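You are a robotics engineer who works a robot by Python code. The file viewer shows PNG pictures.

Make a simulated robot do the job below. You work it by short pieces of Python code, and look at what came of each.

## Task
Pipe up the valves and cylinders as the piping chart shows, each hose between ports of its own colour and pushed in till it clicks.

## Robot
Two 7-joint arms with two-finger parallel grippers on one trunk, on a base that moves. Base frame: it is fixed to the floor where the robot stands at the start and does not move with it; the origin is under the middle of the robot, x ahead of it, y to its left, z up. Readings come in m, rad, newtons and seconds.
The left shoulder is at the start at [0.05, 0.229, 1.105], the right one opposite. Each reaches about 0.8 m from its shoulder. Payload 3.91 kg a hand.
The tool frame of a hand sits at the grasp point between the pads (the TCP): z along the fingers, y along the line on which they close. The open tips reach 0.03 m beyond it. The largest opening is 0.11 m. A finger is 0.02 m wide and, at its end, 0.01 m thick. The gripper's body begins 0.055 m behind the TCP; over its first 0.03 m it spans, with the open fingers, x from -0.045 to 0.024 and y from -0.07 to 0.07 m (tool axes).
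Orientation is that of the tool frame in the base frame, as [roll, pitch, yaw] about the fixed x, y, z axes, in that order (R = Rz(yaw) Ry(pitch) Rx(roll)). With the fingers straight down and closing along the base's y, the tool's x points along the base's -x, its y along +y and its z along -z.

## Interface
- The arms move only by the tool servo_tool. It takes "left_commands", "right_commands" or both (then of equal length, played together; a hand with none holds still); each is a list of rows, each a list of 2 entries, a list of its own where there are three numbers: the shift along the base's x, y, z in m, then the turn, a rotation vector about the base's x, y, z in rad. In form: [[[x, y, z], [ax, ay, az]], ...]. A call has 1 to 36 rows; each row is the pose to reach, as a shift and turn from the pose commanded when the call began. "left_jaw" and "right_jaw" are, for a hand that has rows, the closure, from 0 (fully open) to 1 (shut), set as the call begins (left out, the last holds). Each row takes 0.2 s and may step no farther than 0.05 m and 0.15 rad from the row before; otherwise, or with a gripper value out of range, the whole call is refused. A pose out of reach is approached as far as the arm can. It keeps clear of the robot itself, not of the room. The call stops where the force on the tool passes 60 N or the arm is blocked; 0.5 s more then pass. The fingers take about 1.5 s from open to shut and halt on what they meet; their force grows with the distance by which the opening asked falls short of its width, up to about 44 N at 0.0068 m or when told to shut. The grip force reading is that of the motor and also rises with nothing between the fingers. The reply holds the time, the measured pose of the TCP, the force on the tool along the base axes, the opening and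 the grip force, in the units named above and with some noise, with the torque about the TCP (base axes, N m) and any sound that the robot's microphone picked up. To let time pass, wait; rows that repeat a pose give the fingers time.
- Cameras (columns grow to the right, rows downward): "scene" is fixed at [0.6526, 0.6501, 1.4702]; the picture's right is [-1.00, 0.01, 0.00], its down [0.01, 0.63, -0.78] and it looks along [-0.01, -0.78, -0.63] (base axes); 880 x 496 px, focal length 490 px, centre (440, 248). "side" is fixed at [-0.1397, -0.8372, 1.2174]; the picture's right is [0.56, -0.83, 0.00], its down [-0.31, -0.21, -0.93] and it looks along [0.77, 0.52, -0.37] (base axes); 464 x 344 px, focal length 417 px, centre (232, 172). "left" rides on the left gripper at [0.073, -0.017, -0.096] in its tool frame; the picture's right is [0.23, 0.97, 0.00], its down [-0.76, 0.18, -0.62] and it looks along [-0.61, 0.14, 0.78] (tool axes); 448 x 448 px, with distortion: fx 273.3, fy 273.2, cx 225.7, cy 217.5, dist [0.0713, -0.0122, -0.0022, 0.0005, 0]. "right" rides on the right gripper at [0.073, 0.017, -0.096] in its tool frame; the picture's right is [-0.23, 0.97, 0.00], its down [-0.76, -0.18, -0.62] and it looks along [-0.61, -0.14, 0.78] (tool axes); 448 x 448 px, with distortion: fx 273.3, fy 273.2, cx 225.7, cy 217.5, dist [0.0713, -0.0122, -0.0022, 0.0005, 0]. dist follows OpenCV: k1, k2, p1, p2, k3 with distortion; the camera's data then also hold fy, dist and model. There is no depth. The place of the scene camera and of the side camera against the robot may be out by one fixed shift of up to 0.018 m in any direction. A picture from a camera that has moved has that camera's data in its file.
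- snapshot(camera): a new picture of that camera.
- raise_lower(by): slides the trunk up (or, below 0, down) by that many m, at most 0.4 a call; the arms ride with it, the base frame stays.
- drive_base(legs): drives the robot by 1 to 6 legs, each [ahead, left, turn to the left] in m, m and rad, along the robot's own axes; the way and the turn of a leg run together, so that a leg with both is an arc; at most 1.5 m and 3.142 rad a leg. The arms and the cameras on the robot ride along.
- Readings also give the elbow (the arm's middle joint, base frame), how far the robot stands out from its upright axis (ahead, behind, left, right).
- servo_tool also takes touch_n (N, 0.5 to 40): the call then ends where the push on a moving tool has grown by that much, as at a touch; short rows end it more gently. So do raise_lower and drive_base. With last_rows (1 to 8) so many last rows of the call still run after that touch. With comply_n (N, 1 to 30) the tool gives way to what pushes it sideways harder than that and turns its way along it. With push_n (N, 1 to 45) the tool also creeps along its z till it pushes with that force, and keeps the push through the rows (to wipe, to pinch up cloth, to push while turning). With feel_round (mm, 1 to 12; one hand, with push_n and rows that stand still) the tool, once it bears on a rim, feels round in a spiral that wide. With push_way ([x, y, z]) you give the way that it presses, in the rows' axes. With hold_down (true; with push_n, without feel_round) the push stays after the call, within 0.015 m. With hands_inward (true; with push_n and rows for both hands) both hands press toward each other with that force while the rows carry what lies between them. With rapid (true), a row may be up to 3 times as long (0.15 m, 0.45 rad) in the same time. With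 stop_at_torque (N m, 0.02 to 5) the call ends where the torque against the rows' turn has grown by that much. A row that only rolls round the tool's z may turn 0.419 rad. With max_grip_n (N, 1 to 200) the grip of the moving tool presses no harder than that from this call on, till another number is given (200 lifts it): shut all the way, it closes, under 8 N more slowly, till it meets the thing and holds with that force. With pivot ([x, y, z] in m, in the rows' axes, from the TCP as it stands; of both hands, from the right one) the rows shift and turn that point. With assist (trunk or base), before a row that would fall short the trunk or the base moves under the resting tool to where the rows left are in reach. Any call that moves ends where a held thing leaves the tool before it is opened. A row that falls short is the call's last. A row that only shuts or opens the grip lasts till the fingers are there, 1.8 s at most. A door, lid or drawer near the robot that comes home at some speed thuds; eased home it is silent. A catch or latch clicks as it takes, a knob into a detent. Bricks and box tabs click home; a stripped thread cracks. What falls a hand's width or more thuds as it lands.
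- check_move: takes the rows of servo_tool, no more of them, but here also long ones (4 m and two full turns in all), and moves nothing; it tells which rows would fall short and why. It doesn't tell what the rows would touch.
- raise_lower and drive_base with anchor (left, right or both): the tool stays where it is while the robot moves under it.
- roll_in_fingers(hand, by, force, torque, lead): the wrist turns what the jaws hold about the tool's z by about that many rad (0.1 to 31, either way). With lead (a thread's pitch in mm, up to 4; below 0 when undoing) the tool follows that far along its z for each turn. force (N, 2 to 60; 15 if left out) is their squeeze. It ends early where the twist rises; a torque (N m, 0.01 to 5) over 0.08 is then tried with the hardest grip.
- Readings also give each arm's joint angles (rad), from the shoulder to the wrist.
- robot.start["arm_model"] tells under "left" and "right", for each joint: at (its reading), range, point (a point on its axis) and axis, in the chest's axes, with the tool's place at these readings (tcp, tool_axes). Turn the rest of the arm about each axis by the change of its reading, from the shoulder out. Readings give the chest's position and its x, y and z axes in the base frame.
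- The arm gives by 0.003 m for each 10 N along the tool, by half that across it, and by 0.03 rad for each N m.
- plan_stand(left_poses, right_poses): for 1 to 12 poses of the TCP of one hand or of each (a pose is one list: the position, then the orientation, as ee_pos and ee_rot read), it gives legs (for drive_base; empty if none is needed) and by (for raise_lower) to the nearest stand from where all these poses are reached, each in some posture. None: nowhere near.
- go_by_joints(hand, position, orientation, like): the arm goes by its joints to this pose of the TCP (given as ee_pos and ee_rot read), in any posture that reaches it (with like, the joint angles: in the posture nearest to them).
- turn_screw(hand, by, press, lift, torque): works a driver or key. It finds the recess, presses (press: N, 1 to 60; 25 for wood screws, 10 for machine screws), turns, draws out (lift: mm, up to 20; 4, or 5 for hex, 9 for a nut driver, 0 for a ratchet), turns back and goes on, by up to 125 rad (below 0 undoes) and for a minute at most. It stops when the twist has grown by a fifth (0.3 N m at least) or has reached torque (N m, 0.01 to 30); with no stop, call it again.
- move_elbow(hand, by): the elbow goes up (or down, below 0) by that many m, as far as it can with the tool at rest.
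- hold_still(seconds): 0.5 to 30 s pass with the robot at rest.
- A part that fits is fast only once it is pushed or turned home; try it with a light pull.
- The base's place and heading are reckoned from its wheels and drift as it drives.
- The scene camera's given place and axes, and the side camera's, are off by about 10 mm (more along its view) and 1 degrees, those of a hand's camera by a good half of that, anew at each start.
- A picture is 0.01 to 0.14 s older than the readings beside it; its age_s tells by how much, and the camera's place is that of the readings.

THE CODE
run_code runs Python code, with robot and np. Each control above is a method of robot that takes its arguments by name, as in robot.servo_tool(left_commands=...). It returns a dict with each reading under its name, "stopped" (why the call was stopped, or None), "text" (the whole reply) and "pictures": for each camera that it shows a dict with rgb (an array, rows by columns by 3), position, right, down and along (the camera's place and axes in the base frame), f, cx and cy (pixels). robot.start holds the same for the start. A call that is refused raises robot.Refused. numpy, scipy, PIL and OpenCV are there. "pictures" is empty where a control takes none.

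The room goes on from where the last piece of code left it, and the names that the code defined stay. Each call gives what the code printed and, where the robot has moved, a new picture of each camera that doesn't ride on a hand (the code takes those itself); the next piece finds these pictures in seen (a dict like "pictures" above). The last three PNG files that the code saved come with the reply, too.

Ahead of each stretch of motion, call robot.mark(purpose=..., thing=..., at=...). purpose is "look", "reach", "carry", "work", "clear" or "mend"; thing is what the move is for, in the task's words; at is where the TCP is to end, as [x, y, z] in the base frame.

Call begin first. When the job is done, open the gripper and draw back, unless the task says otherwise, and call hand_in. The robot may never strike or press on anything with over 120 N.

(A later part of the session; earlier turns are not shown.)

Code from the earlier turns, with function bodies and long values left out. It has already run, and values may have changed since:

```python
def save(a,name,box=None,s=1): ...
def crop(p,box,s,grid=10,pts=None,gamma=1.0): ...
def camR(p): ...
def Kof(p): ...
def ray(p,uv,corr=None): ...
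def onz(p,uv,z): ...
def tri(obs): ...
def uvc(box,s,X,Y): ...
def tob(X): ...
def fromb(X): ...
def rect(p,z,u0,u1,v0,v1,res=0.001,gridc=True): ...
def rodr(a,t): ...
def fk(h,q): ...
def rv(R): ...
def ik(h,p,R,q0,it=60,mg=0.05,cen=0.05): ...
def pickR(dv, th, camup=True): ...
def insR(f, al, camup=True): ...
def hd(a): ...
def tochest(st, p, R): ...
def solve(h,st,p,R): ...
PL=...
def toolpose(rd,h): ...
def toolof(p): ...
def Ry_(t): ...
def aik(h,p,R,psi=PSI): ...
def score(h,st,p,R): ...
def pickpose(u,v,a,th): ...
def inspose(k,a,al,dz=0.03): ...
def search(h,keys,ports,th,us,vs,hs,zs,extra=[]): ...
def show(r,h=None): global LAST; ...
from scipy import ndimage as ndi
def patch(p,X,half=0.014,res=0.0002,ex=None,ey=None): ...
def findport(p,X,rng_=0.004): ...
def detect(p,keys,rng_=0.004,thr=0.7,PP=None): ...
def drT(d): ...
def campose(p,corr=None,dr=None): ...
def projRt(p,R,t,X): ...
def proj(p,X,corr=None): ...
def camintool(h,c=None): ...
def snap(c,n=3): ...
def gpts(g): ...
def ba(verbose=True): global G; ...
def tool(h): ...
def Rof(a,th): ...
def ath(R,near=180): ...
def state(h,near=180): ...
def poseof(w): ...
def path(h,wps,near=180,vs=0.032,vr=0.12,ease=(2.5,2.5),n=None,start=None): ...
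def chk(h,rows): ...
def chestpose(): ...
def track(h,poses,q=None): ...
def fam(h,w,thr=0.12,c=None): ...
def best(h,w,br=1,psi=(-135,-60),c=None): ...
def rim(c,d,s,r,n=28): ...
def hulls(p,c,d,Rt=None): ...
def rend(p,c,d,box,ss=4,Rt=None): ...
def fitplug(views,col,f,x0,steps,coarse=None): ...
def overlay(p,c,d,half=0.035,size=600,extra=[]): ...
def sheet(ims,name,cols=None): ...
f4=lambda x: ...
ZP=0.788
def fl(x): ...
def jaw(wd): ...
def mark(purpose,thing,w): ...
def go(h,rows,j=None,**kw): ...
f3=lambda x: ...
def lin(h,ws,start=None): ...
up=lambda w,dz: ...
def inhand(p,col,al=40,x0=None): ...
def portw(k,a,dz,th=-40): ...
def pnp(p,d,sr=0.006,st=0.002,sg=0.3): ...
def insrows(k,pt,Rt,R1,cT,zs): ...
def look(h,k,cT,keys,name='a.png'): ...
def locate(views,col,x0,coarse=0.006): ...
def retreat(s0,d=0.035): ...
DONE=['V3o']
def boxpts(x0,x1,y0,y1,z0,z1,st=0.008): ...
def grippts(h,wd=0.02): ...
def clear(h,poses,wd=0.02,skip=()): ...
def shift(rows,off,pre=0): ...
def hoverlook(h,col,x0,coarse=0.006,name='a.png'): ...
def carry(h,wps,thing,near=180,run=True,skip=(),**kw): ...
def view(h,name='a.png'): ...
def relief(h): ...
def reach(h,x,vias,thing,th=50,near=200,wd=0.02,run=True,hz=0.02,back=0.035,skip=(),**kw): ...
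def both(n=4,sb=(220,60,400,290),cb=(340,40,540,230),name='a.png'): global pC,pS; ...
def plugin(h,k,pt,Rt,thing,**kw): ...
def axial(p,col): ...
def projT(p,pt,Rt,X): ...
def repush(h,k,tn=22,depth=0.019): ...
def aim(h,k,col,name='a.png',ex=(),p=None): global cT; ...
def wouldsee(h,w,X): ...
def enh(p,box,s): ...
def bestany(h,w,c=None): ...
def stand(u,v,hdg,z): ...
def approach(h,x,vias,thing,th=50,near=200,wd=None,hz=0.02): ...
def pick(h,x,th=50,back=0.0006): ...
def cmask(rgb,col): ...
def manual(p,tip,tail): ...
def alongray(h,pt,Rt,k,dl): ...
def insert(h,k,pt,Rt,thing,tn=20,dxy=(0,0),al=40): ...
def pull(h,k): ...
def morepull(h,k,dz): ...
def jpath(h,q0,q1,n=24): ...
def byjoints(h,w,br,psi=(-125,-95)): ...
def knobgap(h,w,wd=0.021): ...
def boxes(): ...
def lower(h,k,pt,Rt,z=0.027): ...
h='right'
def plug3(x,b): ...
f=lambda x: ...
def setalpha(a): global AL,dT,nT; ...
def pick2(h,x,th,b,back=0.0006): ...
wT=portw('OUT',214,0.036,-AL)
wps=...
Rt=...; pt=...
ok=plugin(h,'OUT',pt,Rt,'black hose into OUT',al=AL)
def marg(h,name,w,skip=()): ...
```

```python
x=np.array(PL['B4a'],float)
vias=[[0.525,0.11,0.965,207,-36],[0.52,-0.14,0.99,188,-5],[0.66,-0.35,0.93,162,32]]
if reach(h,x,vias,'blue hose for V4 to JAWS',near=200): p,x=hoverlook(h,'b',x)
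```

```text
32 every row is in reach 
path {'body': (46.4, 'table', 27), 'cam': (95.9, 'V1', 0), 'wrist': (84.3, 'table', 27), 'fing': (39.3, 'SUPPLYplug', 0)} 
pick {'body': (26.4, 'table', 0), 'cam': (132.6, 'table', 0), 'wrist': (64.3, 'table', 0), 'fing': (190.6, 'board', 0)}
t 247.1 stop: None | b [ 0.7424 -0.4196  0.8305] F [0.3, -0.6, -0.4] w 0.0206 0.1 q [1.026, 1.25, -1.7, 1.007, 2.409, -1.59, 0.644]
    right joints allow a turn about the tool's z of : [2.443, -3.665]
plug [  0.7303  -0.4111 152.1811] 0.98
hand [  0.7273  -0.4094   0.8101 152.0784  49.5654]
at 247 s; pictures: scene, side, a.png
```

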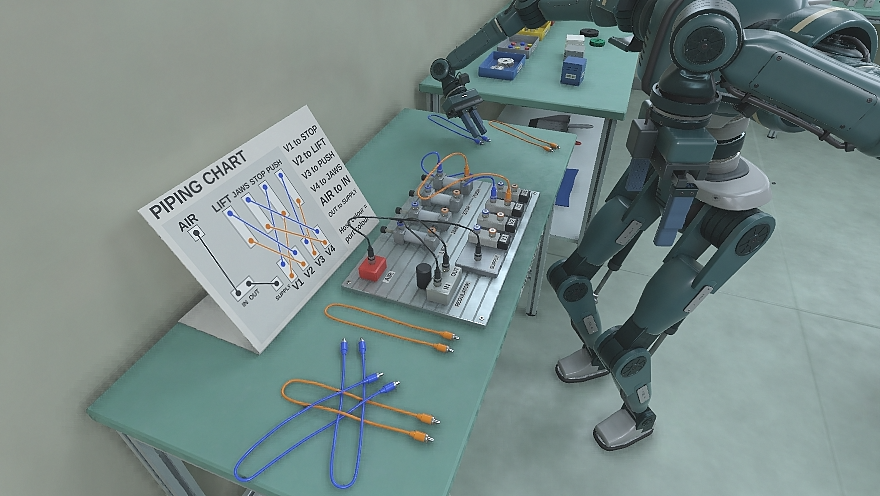

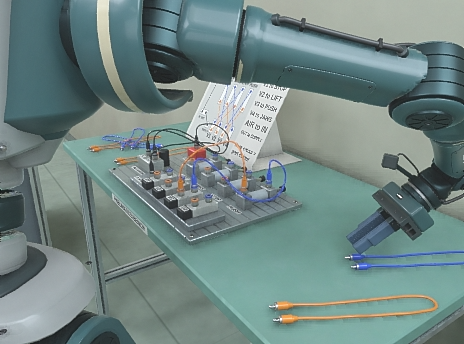

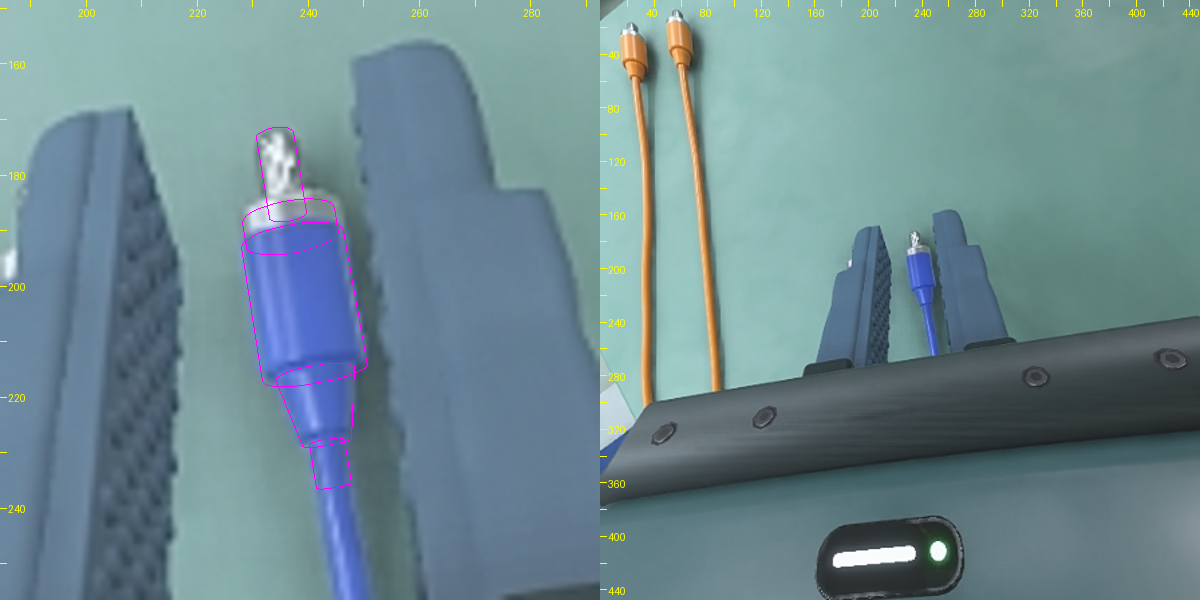

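```python
wT=portw('V4b',180,0.036)
if pick(h,x):
    wps=[[0.722,-0.403,0.85,154,44],[0.625,-0.29,0.925,168,2],[0.586,-0.155,0.925,178,-35],up(wT,0.016)]
    if carry(h,wps,'blue hose to V4',near=170): p,pt,Rt,d=aim(h,'V4b','b')
```

```text
t 249.4 stop: stopped in row 9 (right hand): the force on the tool changed by as much as was asked; the commanded pose now lies on the row's line, as far along as the tool got | b [ 0.7455 -0.4207  0.8075] F [-0.5, -0.3, 1.5] w 0.0203 0.0 q [0.97, 1.175, -1.695, 0.888, 2.426, -1.6, 0.586]
    right joints allow a turn about the tool's z of : [2.443, -3.665]
    stopped in row 9 (right hand) : the force on the tool changed by as much as was asked; the commanded pose now lies on the row's line, as far along as the tool got
at [  0.7301  -0.413    0.7867 152.0513  49.8036]
t 250.3 stop: None | b [ 0.7456 -0.4207  0.8075] F [0.4, 0.0, 0.0] w 0.0103 43.6 q [0.97, 1.176, -1.695, 0.888, 2.426, -1.599, 0.586]
    left_mean force : [-0.04, 0.11, -0.36]
    right_mean force : [-0.11, -0.01, 0.21]
    right joints allow a turn about the tool's z of : [2.443, -3.665]
19 every row is in reach {'body': (73.5, 'V3oplug', 16), 'cam': (109.4, 'V3oplug', 16), 'wrist': (111.7, 'wall', 0), 'fing': (40.3, 'V4b', 16)}
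t 254.6 stop: None | b [ 0.5703 -0.1332  0.9102] F [0.2, 0.0, 0.5] w 0.0103 43.7 q [1.445, 0.452, -1.977, 2.262, 0.796, -1.881, 2.545]
    right joints allow a turn about the tool's z of : [0.524, -5.934]
['STOPb', 'STOPo', 'V4o', 'V4b'] rms 0.06 rot [-0.161  -0.6998 -1.9186] shift [-0.3273 -0.664   0.7822] sd [0.6472 0.5248 0.7443] 
axial 0.5 plug-port mm [ 3.4939 -3.9733 53.0915] [179.9 -40. ]
at 255 s; pictures: scene, side, a.png
```

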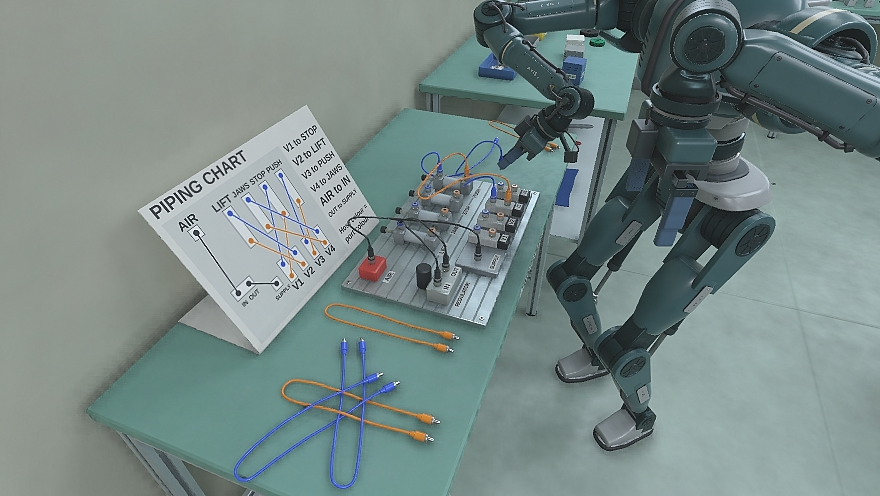

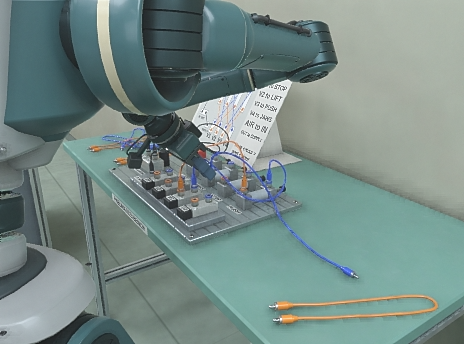

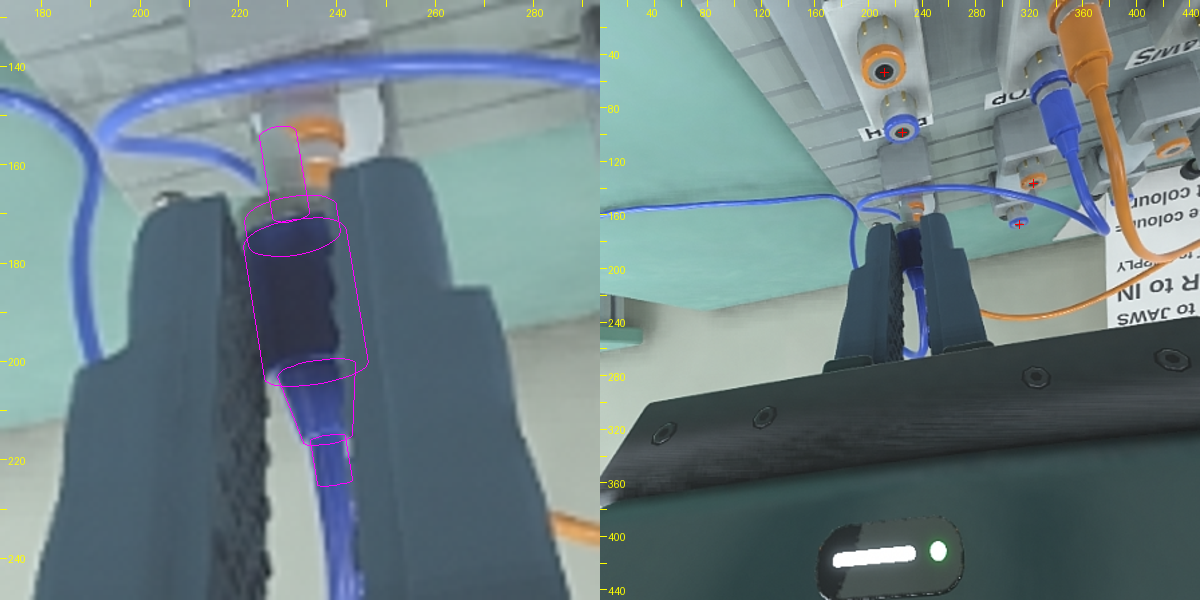

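```python
mark('work','blue hose into V4',portw('V4b',180,0.012))
lower(h,'V4b',pt,Rt); p,pt,Rt,d=aim(h,'V4b','b')
```

```text
t 256.1 stop: None | b [ 0.5652 -0.1276  0.8845] F [-0.1, 0.0, -0.1] w 0.0103 44.4 q [1.398, 0.412, -2.023, 2.196, 0.744, -1.847, 2.566]
    right joints allow a turn about the tool's z of : [0.698, -5.934]
['STOPo', 'V4o', 'V4b'] rms 0.1 rot [ 0.579  -0.9227 -0.6773] shift [0.0987 1.1263 0.8504] sd [0.9026 0.5777 0.6804] 
axial 0.4 plug-port mm [ 0.3869  1.604  26.1756] [179.9 -39.9]
at 256 s; pictures: scene, side, a.png
```

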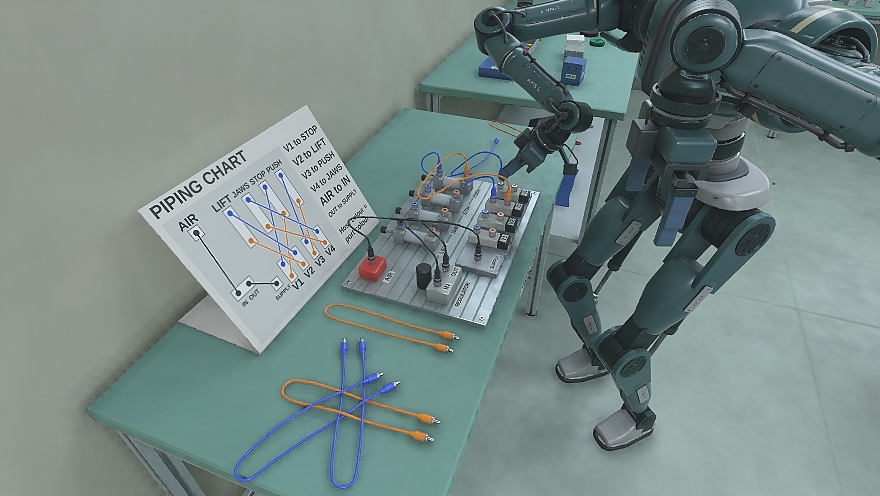

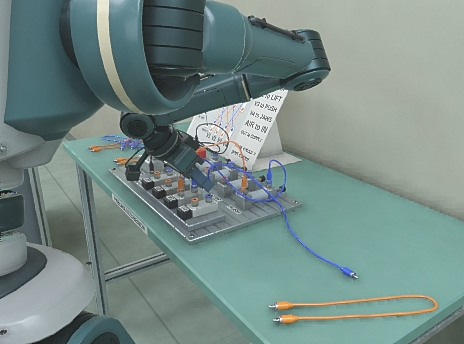

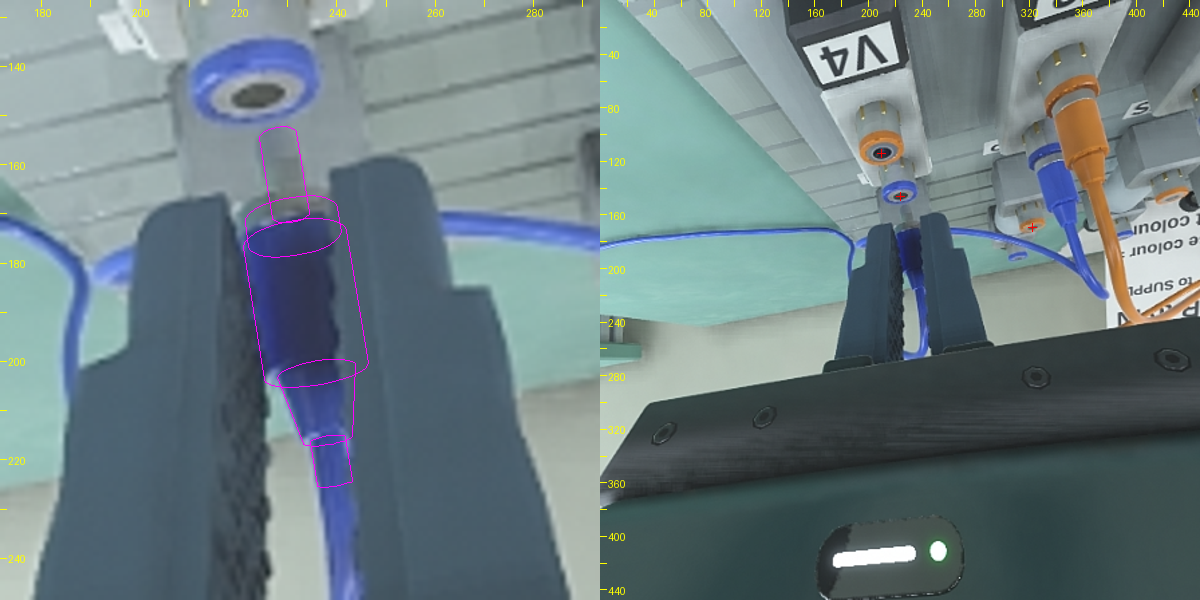

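```python
ok=plugin(h,'V4b',pt,Rt,'blue hose into V4'); p=view(h); print(ok)
```

```text
t 259.1 stop: stopped in row 12 (right hand): the force on the tool changed by as much as was asked; the commanded pose now lies on the row's line, as far along as the tool got | b [ 0.5655 -0.1278  0.8689] F [-0.2, 1.7, 3.0] w 0.0103 43.7 q [1.36, 0.407, -2.044, 2.171, 0.695, -1.841, 2.574]
    right joints allow a turn about the tool's z of : [0.698, -5.934]
    heard : snap
    stopped in row 12 (right hand) : the force on the tool changed by as much as was asked; the commanded pose now lies on the row's line, as far along as the tool got
height over port about 11.1 F [-0.8095  1.5082  3.    ]
t 260.0 stop: None | b [ 0.566  -0.128   0.8692] F [1.9, 3.2, -4.6] w 0.0103 44.1 q [1.361, 0.417, -2.04, 2.176, 0.696, -1.831, 2.566]
    left_mean force : [-0.68, 0.22, -0.2]
    right_mean force : [0.74, 3.26, -4.93]
    right joints allow a turn about the tool's z of : [0.698, -5.934]
HOLDS [0.74, 3.26, -4.93] rose 0.3
True
at 260 s; pictures: scene, side, a.png
```

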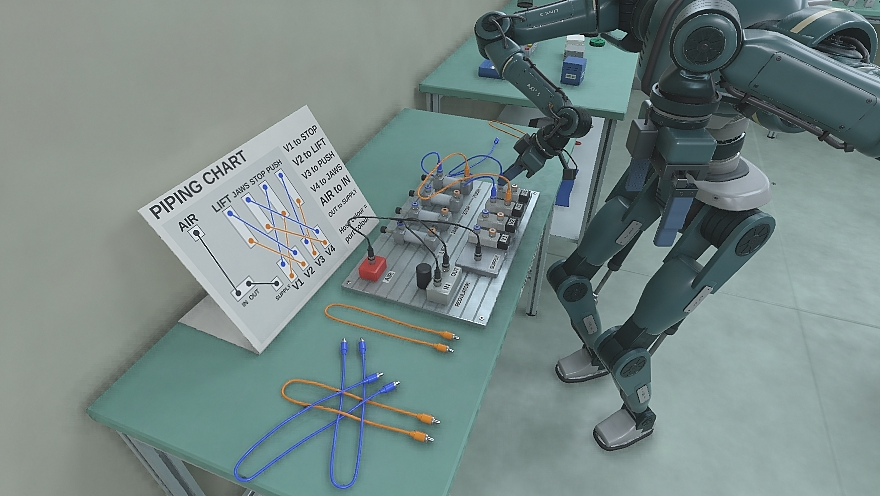

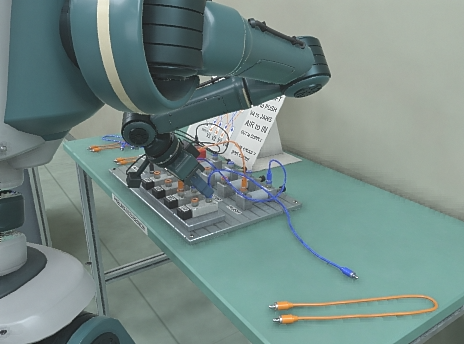

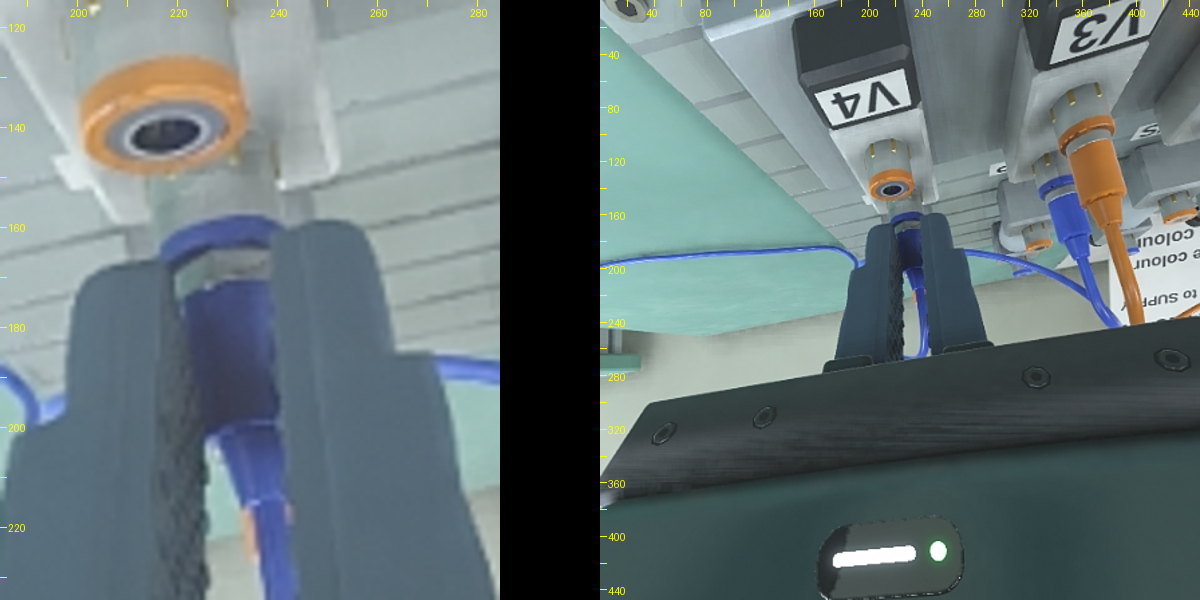

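```python
pS=snap('side',6); pC=snap('scene',6)
x0=manual(pS,(357,277),(342,268))
x=locate([pS,pC],'b',x0,0.009)
sheet([overlay(pS,*f3(x)),overlay(pC,*f3(x)),crop(pS,(170,130,400,300),3.5)],'a.png')
marg(h,'free',np.r_[x[:2],ZP,x[2]%360,50])
```

```text
manual [  0.6825  -0.4384 -88.2835] 0.032549277014189165
plug [  0.6817  -0.4373 -84.4971] 0.71
free [276.  50.] br0 0.33 [ 1.37  1.03 -2.24  1.83  1.16 -1.68  0.  ] br1 0.03 [-2.29  1.98  2.95] (26.4, 'table') (26.4, 'table') (132.6, 'table')
at 260 s; pictures: none, as the robot has not moved
```

View /workdir/runs/start0/a.png

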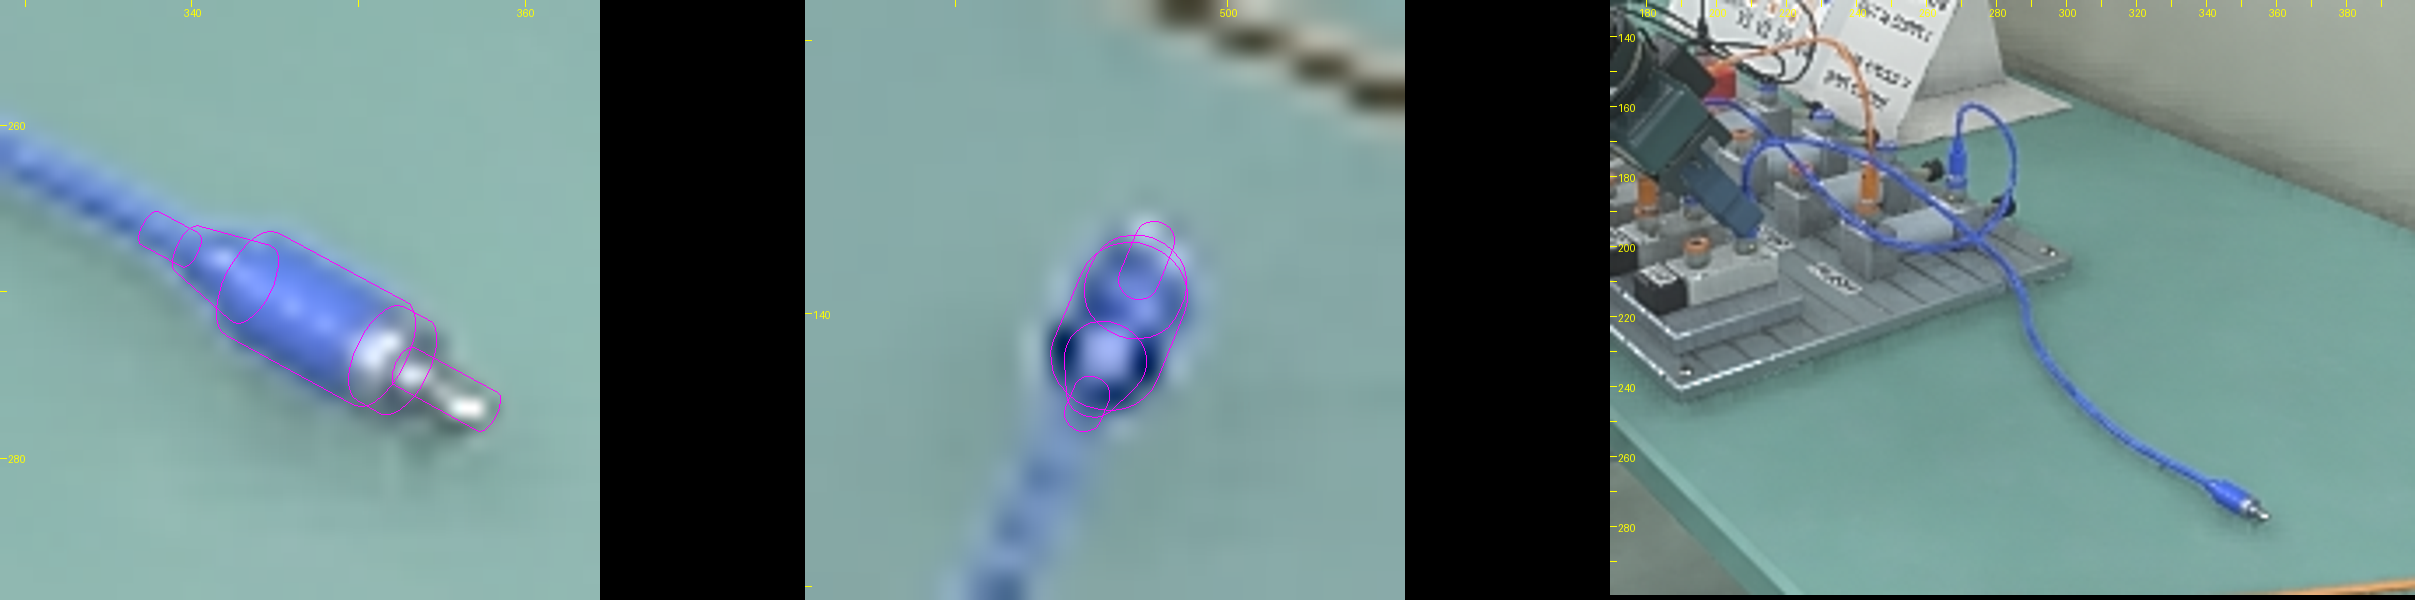

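```python
x[2]%=360
vias=[[0.555,-0.19,0.925,192,-27],[0.615,-0.35,0.92,238,15]]
if reach(h,x,vias,'free end of the blue hose for JAWS',near=200): p,x=hoverlook(h,'b',x)
```

```text
26 right hand would fall short: row 7, 8, 9, 10, 11, 12, 13, 14, 15, 16, 17, 18, 19, 20 (row 7: joint 4 at its end (1 is at the shoulder); short by 0.016 m and 0.07 rad; another posture of the arm reaches the last pose; with assist the robot looks for a place from which the rows are in reach) 
path {'body': (46.4, 'table', 21), 'cam': (140.7, 'table', 0), 'wrist': (84.3, 'table', 21), 'fing': (35.3, 'V4bplug', 0)} 
pick {'body': (26.4, 'table', 0), 'cam': (132.6, 'table', 0), 'wrist': (64.3, 'table', 0), 'fing': (178.1, 'board', 0)}
at 260 s; pictures: scene, side
```

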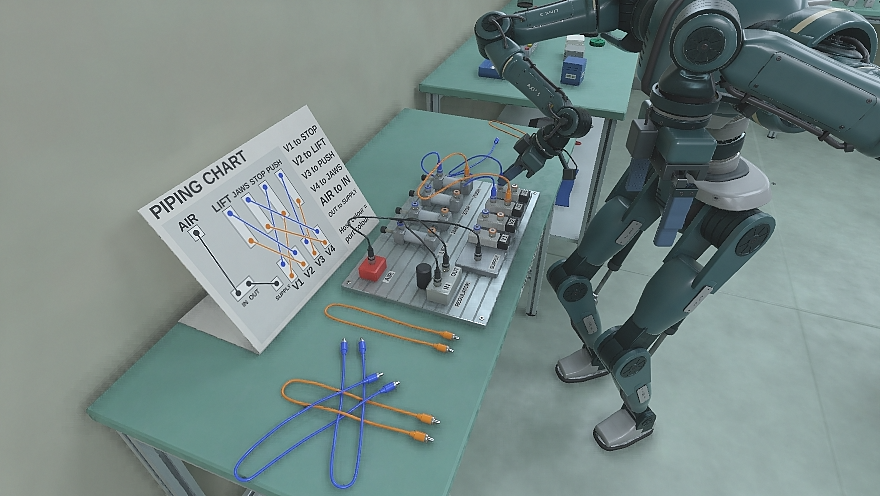

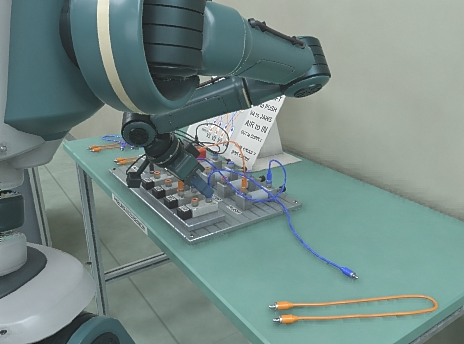

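```python
vias=[[0.565,-0.175,0.905,180,-14],[0.625,-0.31,0.915,205,24],[0.675,-0.41,0.885,255,40]]
if reach(h,x,vias,'free end of the blue hose for JAWS',near=200): p,x=hoverlook(h,'b',x)
```

```text
29 every row is in reach 
path {'body': (46.4, 'table', 24), 'cam': (131.4, 'V3oplug', 0), 'wrist': (84.3, 'table', 24), 'fing': (24.8, 'V4bplug', 0)} 
pick {'body': (26.4, 'table', 0), 'cam': (132.6, 'table', 0), 'wrist': (64.3, 'table', 0), 'fing': (178.1, 'board', 0)}
t 266.3 stop: None | b [ 0.679  -0.421   0.8303] F [0.4, 0.2, 0.2] w 0.0201 0.1 q [1.274, 1.121, -2.039, 1.908, 1.094, -1.813, -0.038]
    right joints allow a turn about the tool's z of : [3.142, -2.967]
plug [  0.6819  -0.435  272.528 ] 0.98
hand [  0.6811  -0.4362   0.8109 276.1033  49.8274]
at 266 s; pictures: scene, side, a.png
```

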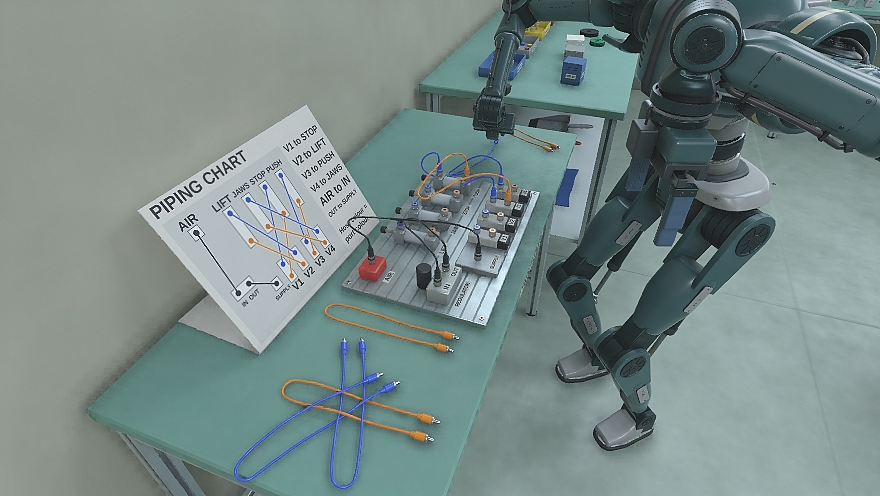

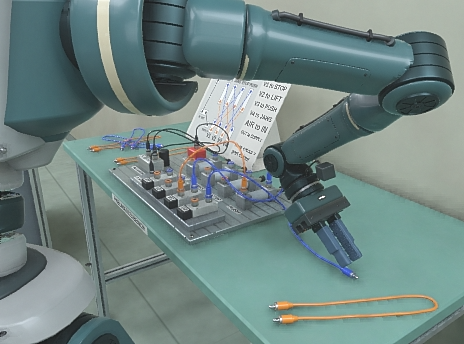

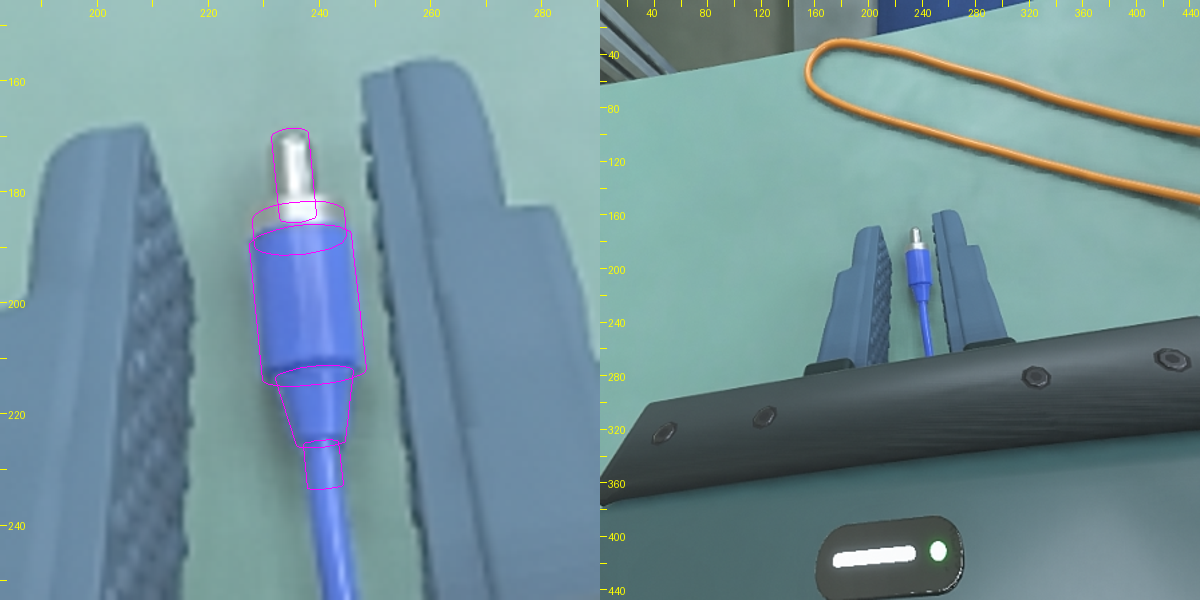

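```python
both(8,sb=(140,105,300,225),cb=(390,135,530,255))
print(x)
```

```text
[  0.6819  -0.435  272.528 ]
at 266 s; pictures: none, as the robot has not moved
```

View /workdir/runs/start0/a.png

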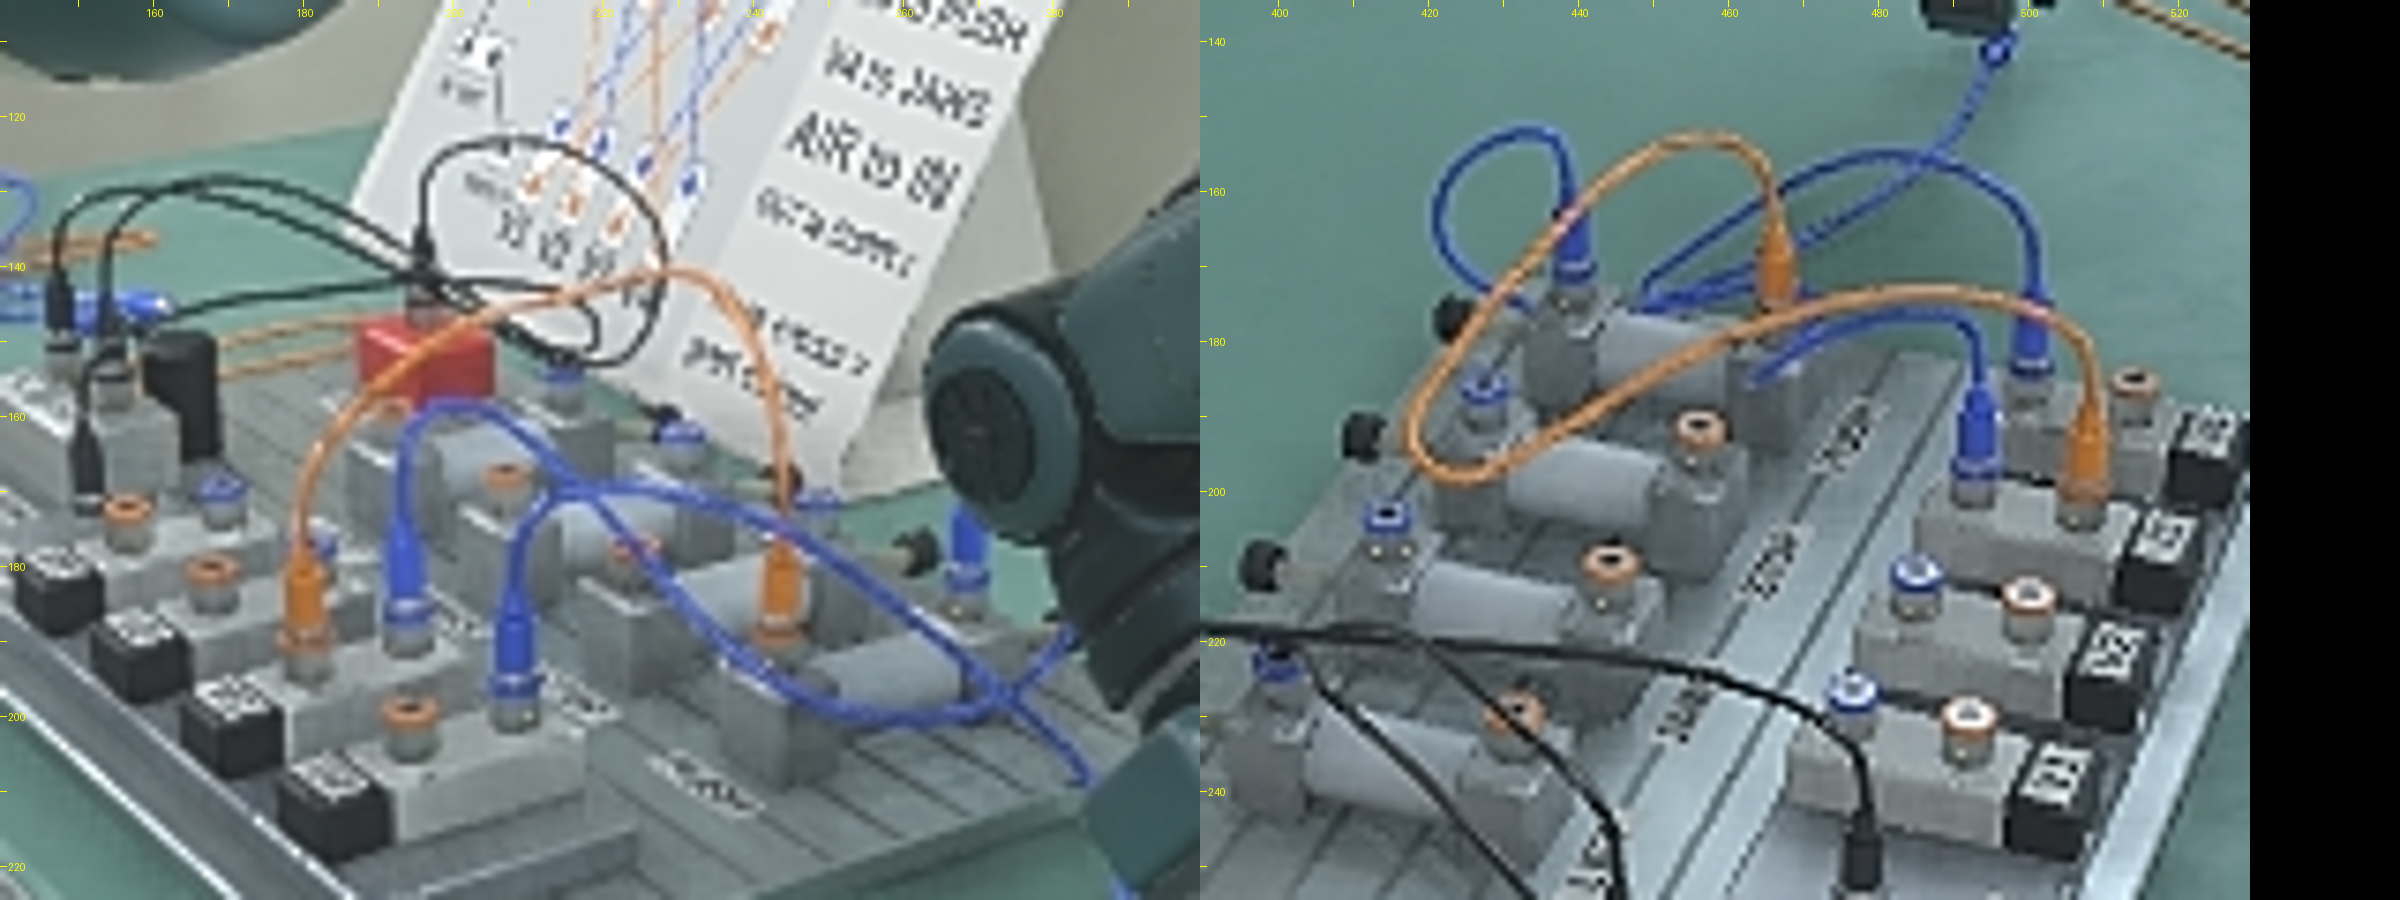

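```python
from scipy.interpolate import splprep,splev
def resamp(P,n=200):
    P=np.array(P,float); t,_=splprep(P.T,s=0,k=min(3,len(P)-1)); return np.array(splev(np.linspace(0,1,n),t)).T
def curve3(pa,A,pb,B,n=120):
    A=resamp(A,n); B=resamp(B,n); ra=[ray(pa,q) for q in A]; rb=[ray(pb,q) for q in B]
    ta,tb=ra[0][0],rb[0][0]; VA=np.array([r[1] for r in ra]); VB=np.array([r[1] for r in rb])
    N=np.cross(VA[:,None],VB[None]); N/=np.linalg.norm(N,axis=-1,keepdims=True); C=(N@(tb-ta))**2
    D=np.full((n,n),np.inf); D[0,0]=C[0,0]; pen=0.0007**2
    for i in range(n):
        for j in range(n):
            if i or j: D[i,j]=C[i,j]+min(D[i-1,j]+pen if i else np.inf,D[i,j-1]+pen if j else np.inf,D[i-1,j-1] if i and j else np.inf)
    i=j=n-1; out=[]
    while i or j:
        out.append((i,j)); c=[(D[i-1,j]+pen if i else np.inf,i-1,j),(D[i,j-1]+pen if j else np.inf,i,j-1),(D[i-1,j-1] if i and j else np.inf,i-1,j-1)]; _,i,j=min(c)
    out=[(0,0)]+out[::-1]; X=np.array([tob(tri([(pa,A[i]),(pb,B[j])])) for i,j in out]); X=ndi.gaussian_filter1d(X,2,axis=0,mode='nearest')
    s=np.r_[0,np.cumsum(np.linalg.norm(np.diff(X,axis=0),axis=1))]; ss=np.arange(0,s[-1],0.005)
    print('len',round(s[-1],3),'rms mm',round(np.sqrt(np.mean([C[i,j] for i,j in out]))*1000,1))
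    return np.array([np.interp(ss,s,X[:,k]) for k in range(3)]).T
HO=curve3(pC,[(508,186),(506,179),(500,175.5),(487,173.3),(470,176),(455,181),(440,190),(428,197),(423,198),(418.5,195),(418,190),(422,183),(430,172),(440,161.5),(450,154.5),(457,153),(463,155),(466,161),(466.3,165)],
 pS,[(180,176),(180.5,169),(184,162),(192,153),(200,148),(212,145),(222,142),(229,140.7),(235,142.5),(240,148),(243,158),(243.7,172),(243.5,176)])
print(np.round(HO[::5],3))
```

```text
len 0.458 rms mm 0.7
[[ 0.552 -0.07   0.876]
 [ 0.562 -0.065  0.897]
 [ 0.582 -0.055  0.908]
 [ 0.603 -0.043  0.912]
 [ 0.623 -0.028  0.912]
 [ 0.643 -0.014  0.908]
 [ 0.661  0.003  0.902]
 [ 0.676  0.022  0.895]
 [ 0.691  0.04   0.888]
 [ 0.712  0.051  0.885]
 [ 0.724  0.033  0.893]
 [ 0.72   0.01   0.903]
 [ 0.716 -0.013  0.911]
 [ 0.709 -0.037  0.917]
 [ 0.704 -0.061  0.92 ]
 [ 0.698 -0.085  0.917]
 [ 0.69  -0.108  0.912]
 [ 0.68  -0.127  0.9  ]
 [ 0.675 -0.136  0.878]]
at 266 s; pictures: none, as the robot has not moved
```

```python
wT=portw('JAWSb',182,0.036)
wps=[[0.684,-0.425,0.85,268,45],[0.715,-0.30,0.965,232,12],[0.745,-0.11,1.0,198,-25],[0.755,0.01,0.965,184,-38],up(wT,0.016)]
rows,poses=path(h,wps,near=230,start=poseof(np.r_[x[:2],ZP,x[2],50])); print(len(rows),min(t[1] for t in track(h,poses)),clear(h,poses,0.012))
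if pick(h,x):
    if carry(h,wps,'blue hose to JAWS',near=230): p,pt,Rt,d=aim(h,'JAWSb','b')
```

```text
26 0.11743118779224648 {'body': (36.7, 'table', 0), 'cam': (63.1, 'V1b', 25), 'wrist': (75.0, 'table', 0), 'fing': (40.3, 'JAWSb', 25)}
t 268.8 stop: stopped in row 10 (right hand): the force on the tool changed by as much as was asked; the commanded pose now lies on the row's line, as far along as the tool got | b [ 0.681  -0.4183  0.8066] F [-0.4, -1.3, 0.3] w 0.0201 0.0 q [1.218, 1.07, -2.021, 1.801, 1.136, -1.768, -0.021]
    right joints allow a turn about the tool's z of : [3.142, -2.967]
    stopped in row 10 (right hand) : the force on the tool changed by as much as was asked; the commanded pose now lies on the row's line, as far along as the tool got
at [  0.6814  -0.4348   0.788  272.2026  50.0495]
t 269.8 stop: None | b [ 0.6806 -0.4174  0.8071] F [-0.5, -0.2, -0.8] w 0.0107 44.0 q [1.218, 1.066, -2.021, 1.801, 1.138, -1.77, -0.019]
    left_mean force : [-0.05, 0.1, 0.35]
    right_mean force : [-0.04, -0.02, 0.12]
    right joints allow a turn about the tool's z of : [3.142, -2.967]
26 every row is in reach {'body': (93.8, 'JAWSo', 23), 'cam': (63.1, 'V1b', 23), 'wrist': (106.5, 'V3bplug', 23), 'fing': (40.3, 'JAWSb', 23)}
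t 275.4 stop: None | b [0.7237 0.0199 0.9066] F [0.0, -0.4, -0.1] w 0.0107 44.1 q [1.401, 0.318, -1.772, 1.457, 0.757, -1.515, 1.915]
    right joints allow a turn about the tool's z of : [2.094, -5.236]
['STOPb', 'JAWSb'] rms 0.05 rot [ 1.8242 -0.1951 -3.5398] shift [-1.9411 -0.6934  1.1454] sd [0.7862 0.419  0.4962] 
axial 0.2 plug-port mm [ 0.2964 -0.3637 50.9566] [181.9 -40. ]
at 275 s; pictures: scene, side, a.png
```

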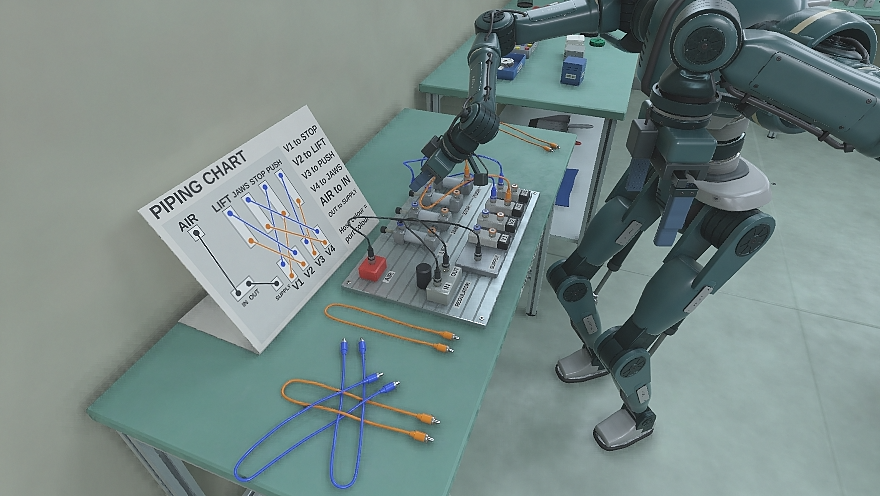

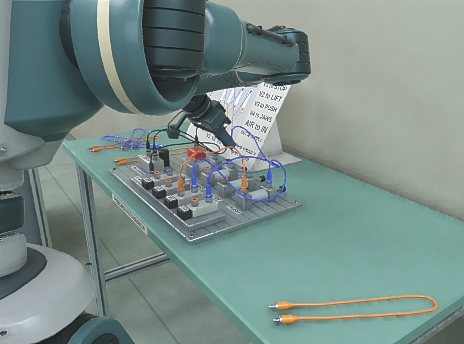

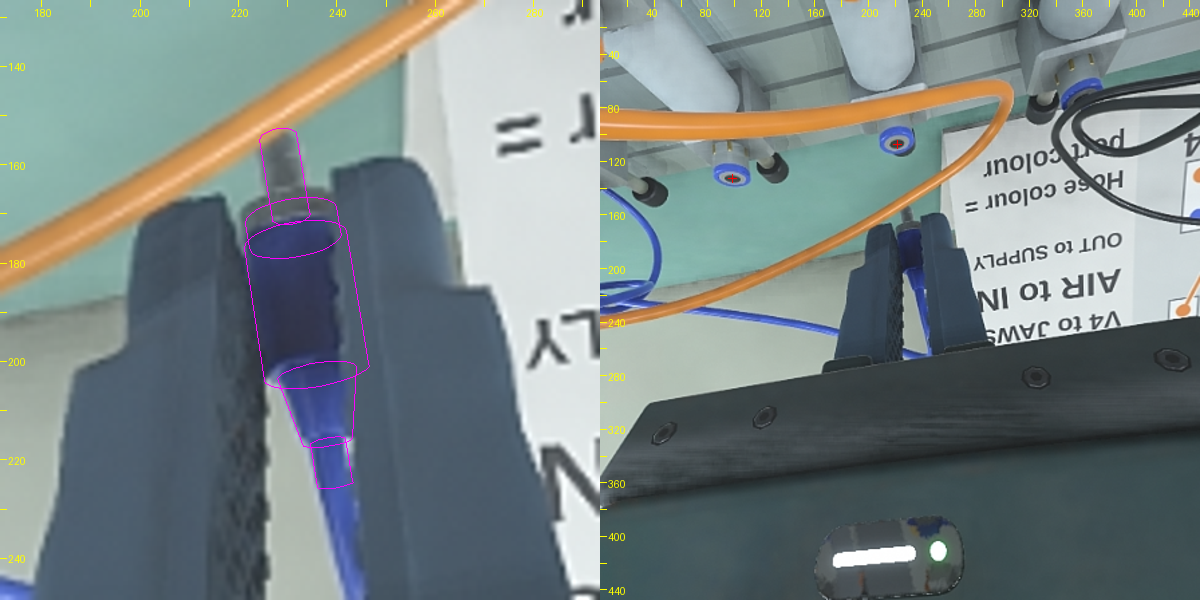

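```python
ok=plugin(h,'JAWSb',pt,Rt,'blue hose into JAWS'); p=view(h); print(ok)
```

```text
t 279.3 stop: stopped in row 17 (right hand): the force on the tool changed by as much as was asked; the commanded pose now lies on the row's line, as far along as the tool got | b [0.7223 0.0189 0.8671] F [0.9, 1.2, 2.4] w 0.0106 44.1 q [1.328, 0.295, -1.803, 1.401, 0.684, -1.452, 1.96]
    right joints allow a turn about the tool's z of : [2.094, -5.236]
    heard : snap
    stopped in row 17 (right hand) : the force on the tool changed by as much as was asked; the commanded pose now lies on the row's line, as far along as the tool got
height over port about 11.3 F [0.3972 1.4464 2.4   ]
t 280.1 stop: None | b [0.7227 0.0189 0.8674] F [4.5, 5.6, -5.1] w 0.0106 44.3 q [1.328, 0.3, -1.796, 1.405, 0.695, -1.45, 1.951]
    left_mean force : [-0.09, 0.11, -0.04]
    right_mean force : [3.75, 4.79, -4.09]
    right joints allow a turn about the tool's z of : [2.094, -5.236]
HOLDS [3.75, 4.79, -4.09] rose 0.3
True
at 280 s; pictures: scene, side, a.png
```

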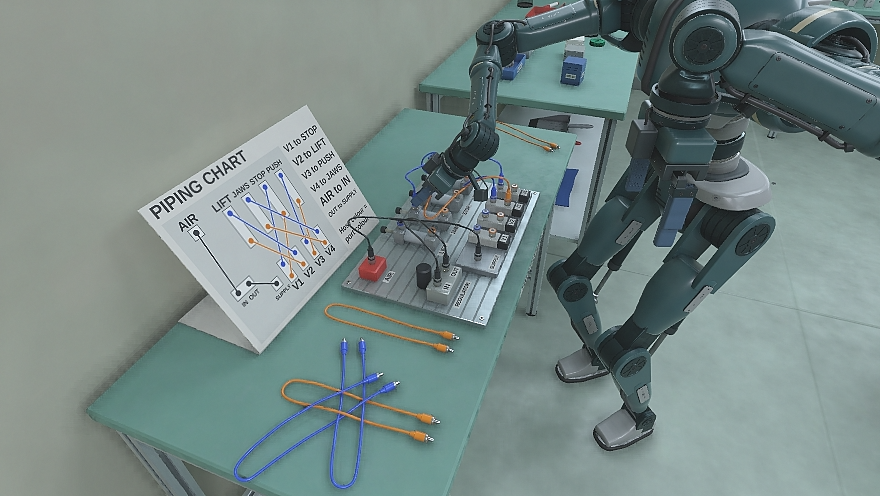

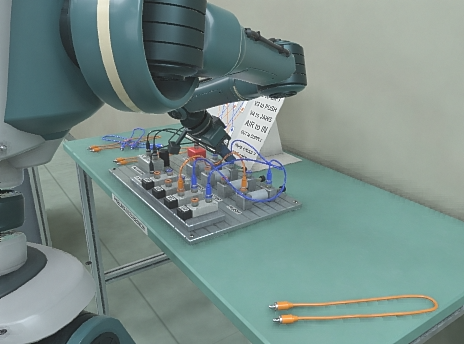

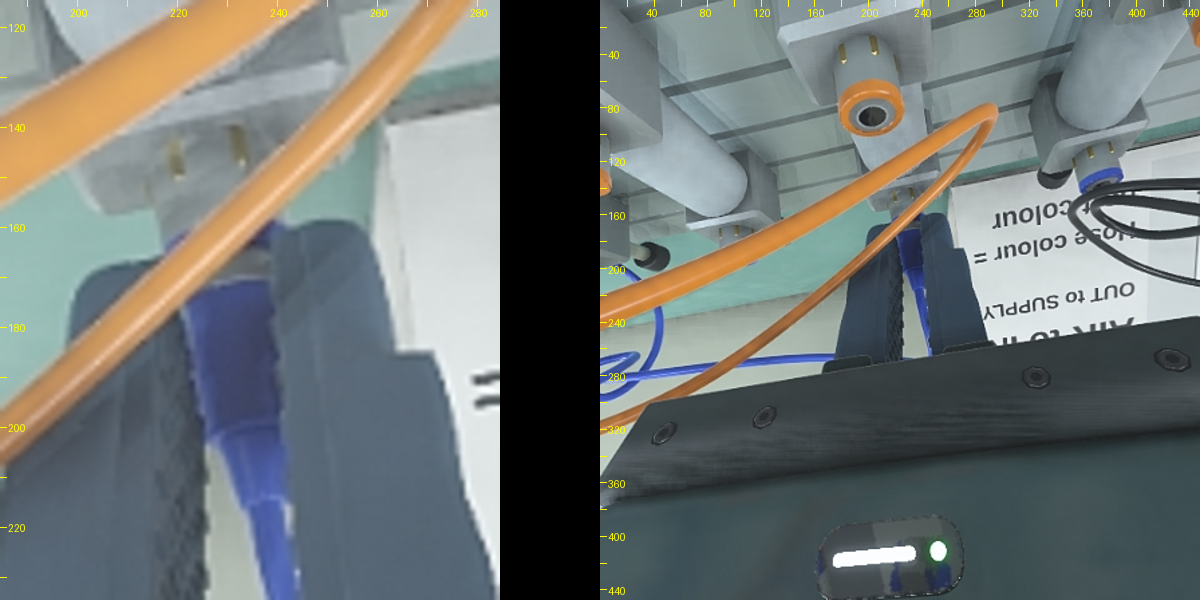

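```python
x=np.array(PL['O4a'],float)
vias=[[0.685,-0.03,0.975,180,-28],[0.635,-0.23,0.99,168,15],[0.56,-0.40,0.90,153,40]]
if reach(h,x,vias,'orange hose for V4 to JAWS',near=180): p,x=hoverlook(h,'o',x)
```

```text
27 every row is in reach 
path {'body': (46.4, 'table', 22), 'cam': (76.3, 'V2o', 0), 'wrist': (84.3, 'table', 22), 'fing': (40.8, 'JAWSbplug', 0)} 
pick {'body': (26.4, 'table', 0), 'cam': (132.6, 'table', 0), 'wrist': (64.3, 'table', 0), 'fing': (219.6, 'board', 0)}
t 286.0 stop: None | b [ 0.5444 -0.4482  0.8274] F [-0.1, -0.2, -0.3] w 0.0204 0.0 q [0.942, 1.703, -1.916, 1.854, 2.344, -1.072, 0.731]
    right joints allow a turn about the tool's z of : [2.269, -3.84]
plug [  0.5295  -0.4393 152.42  ] 1.01
hand [  0.5293  -0.4386   0.8073 149.3175  49.5738]
at 286 s; pictures: scene, side, a.png
```

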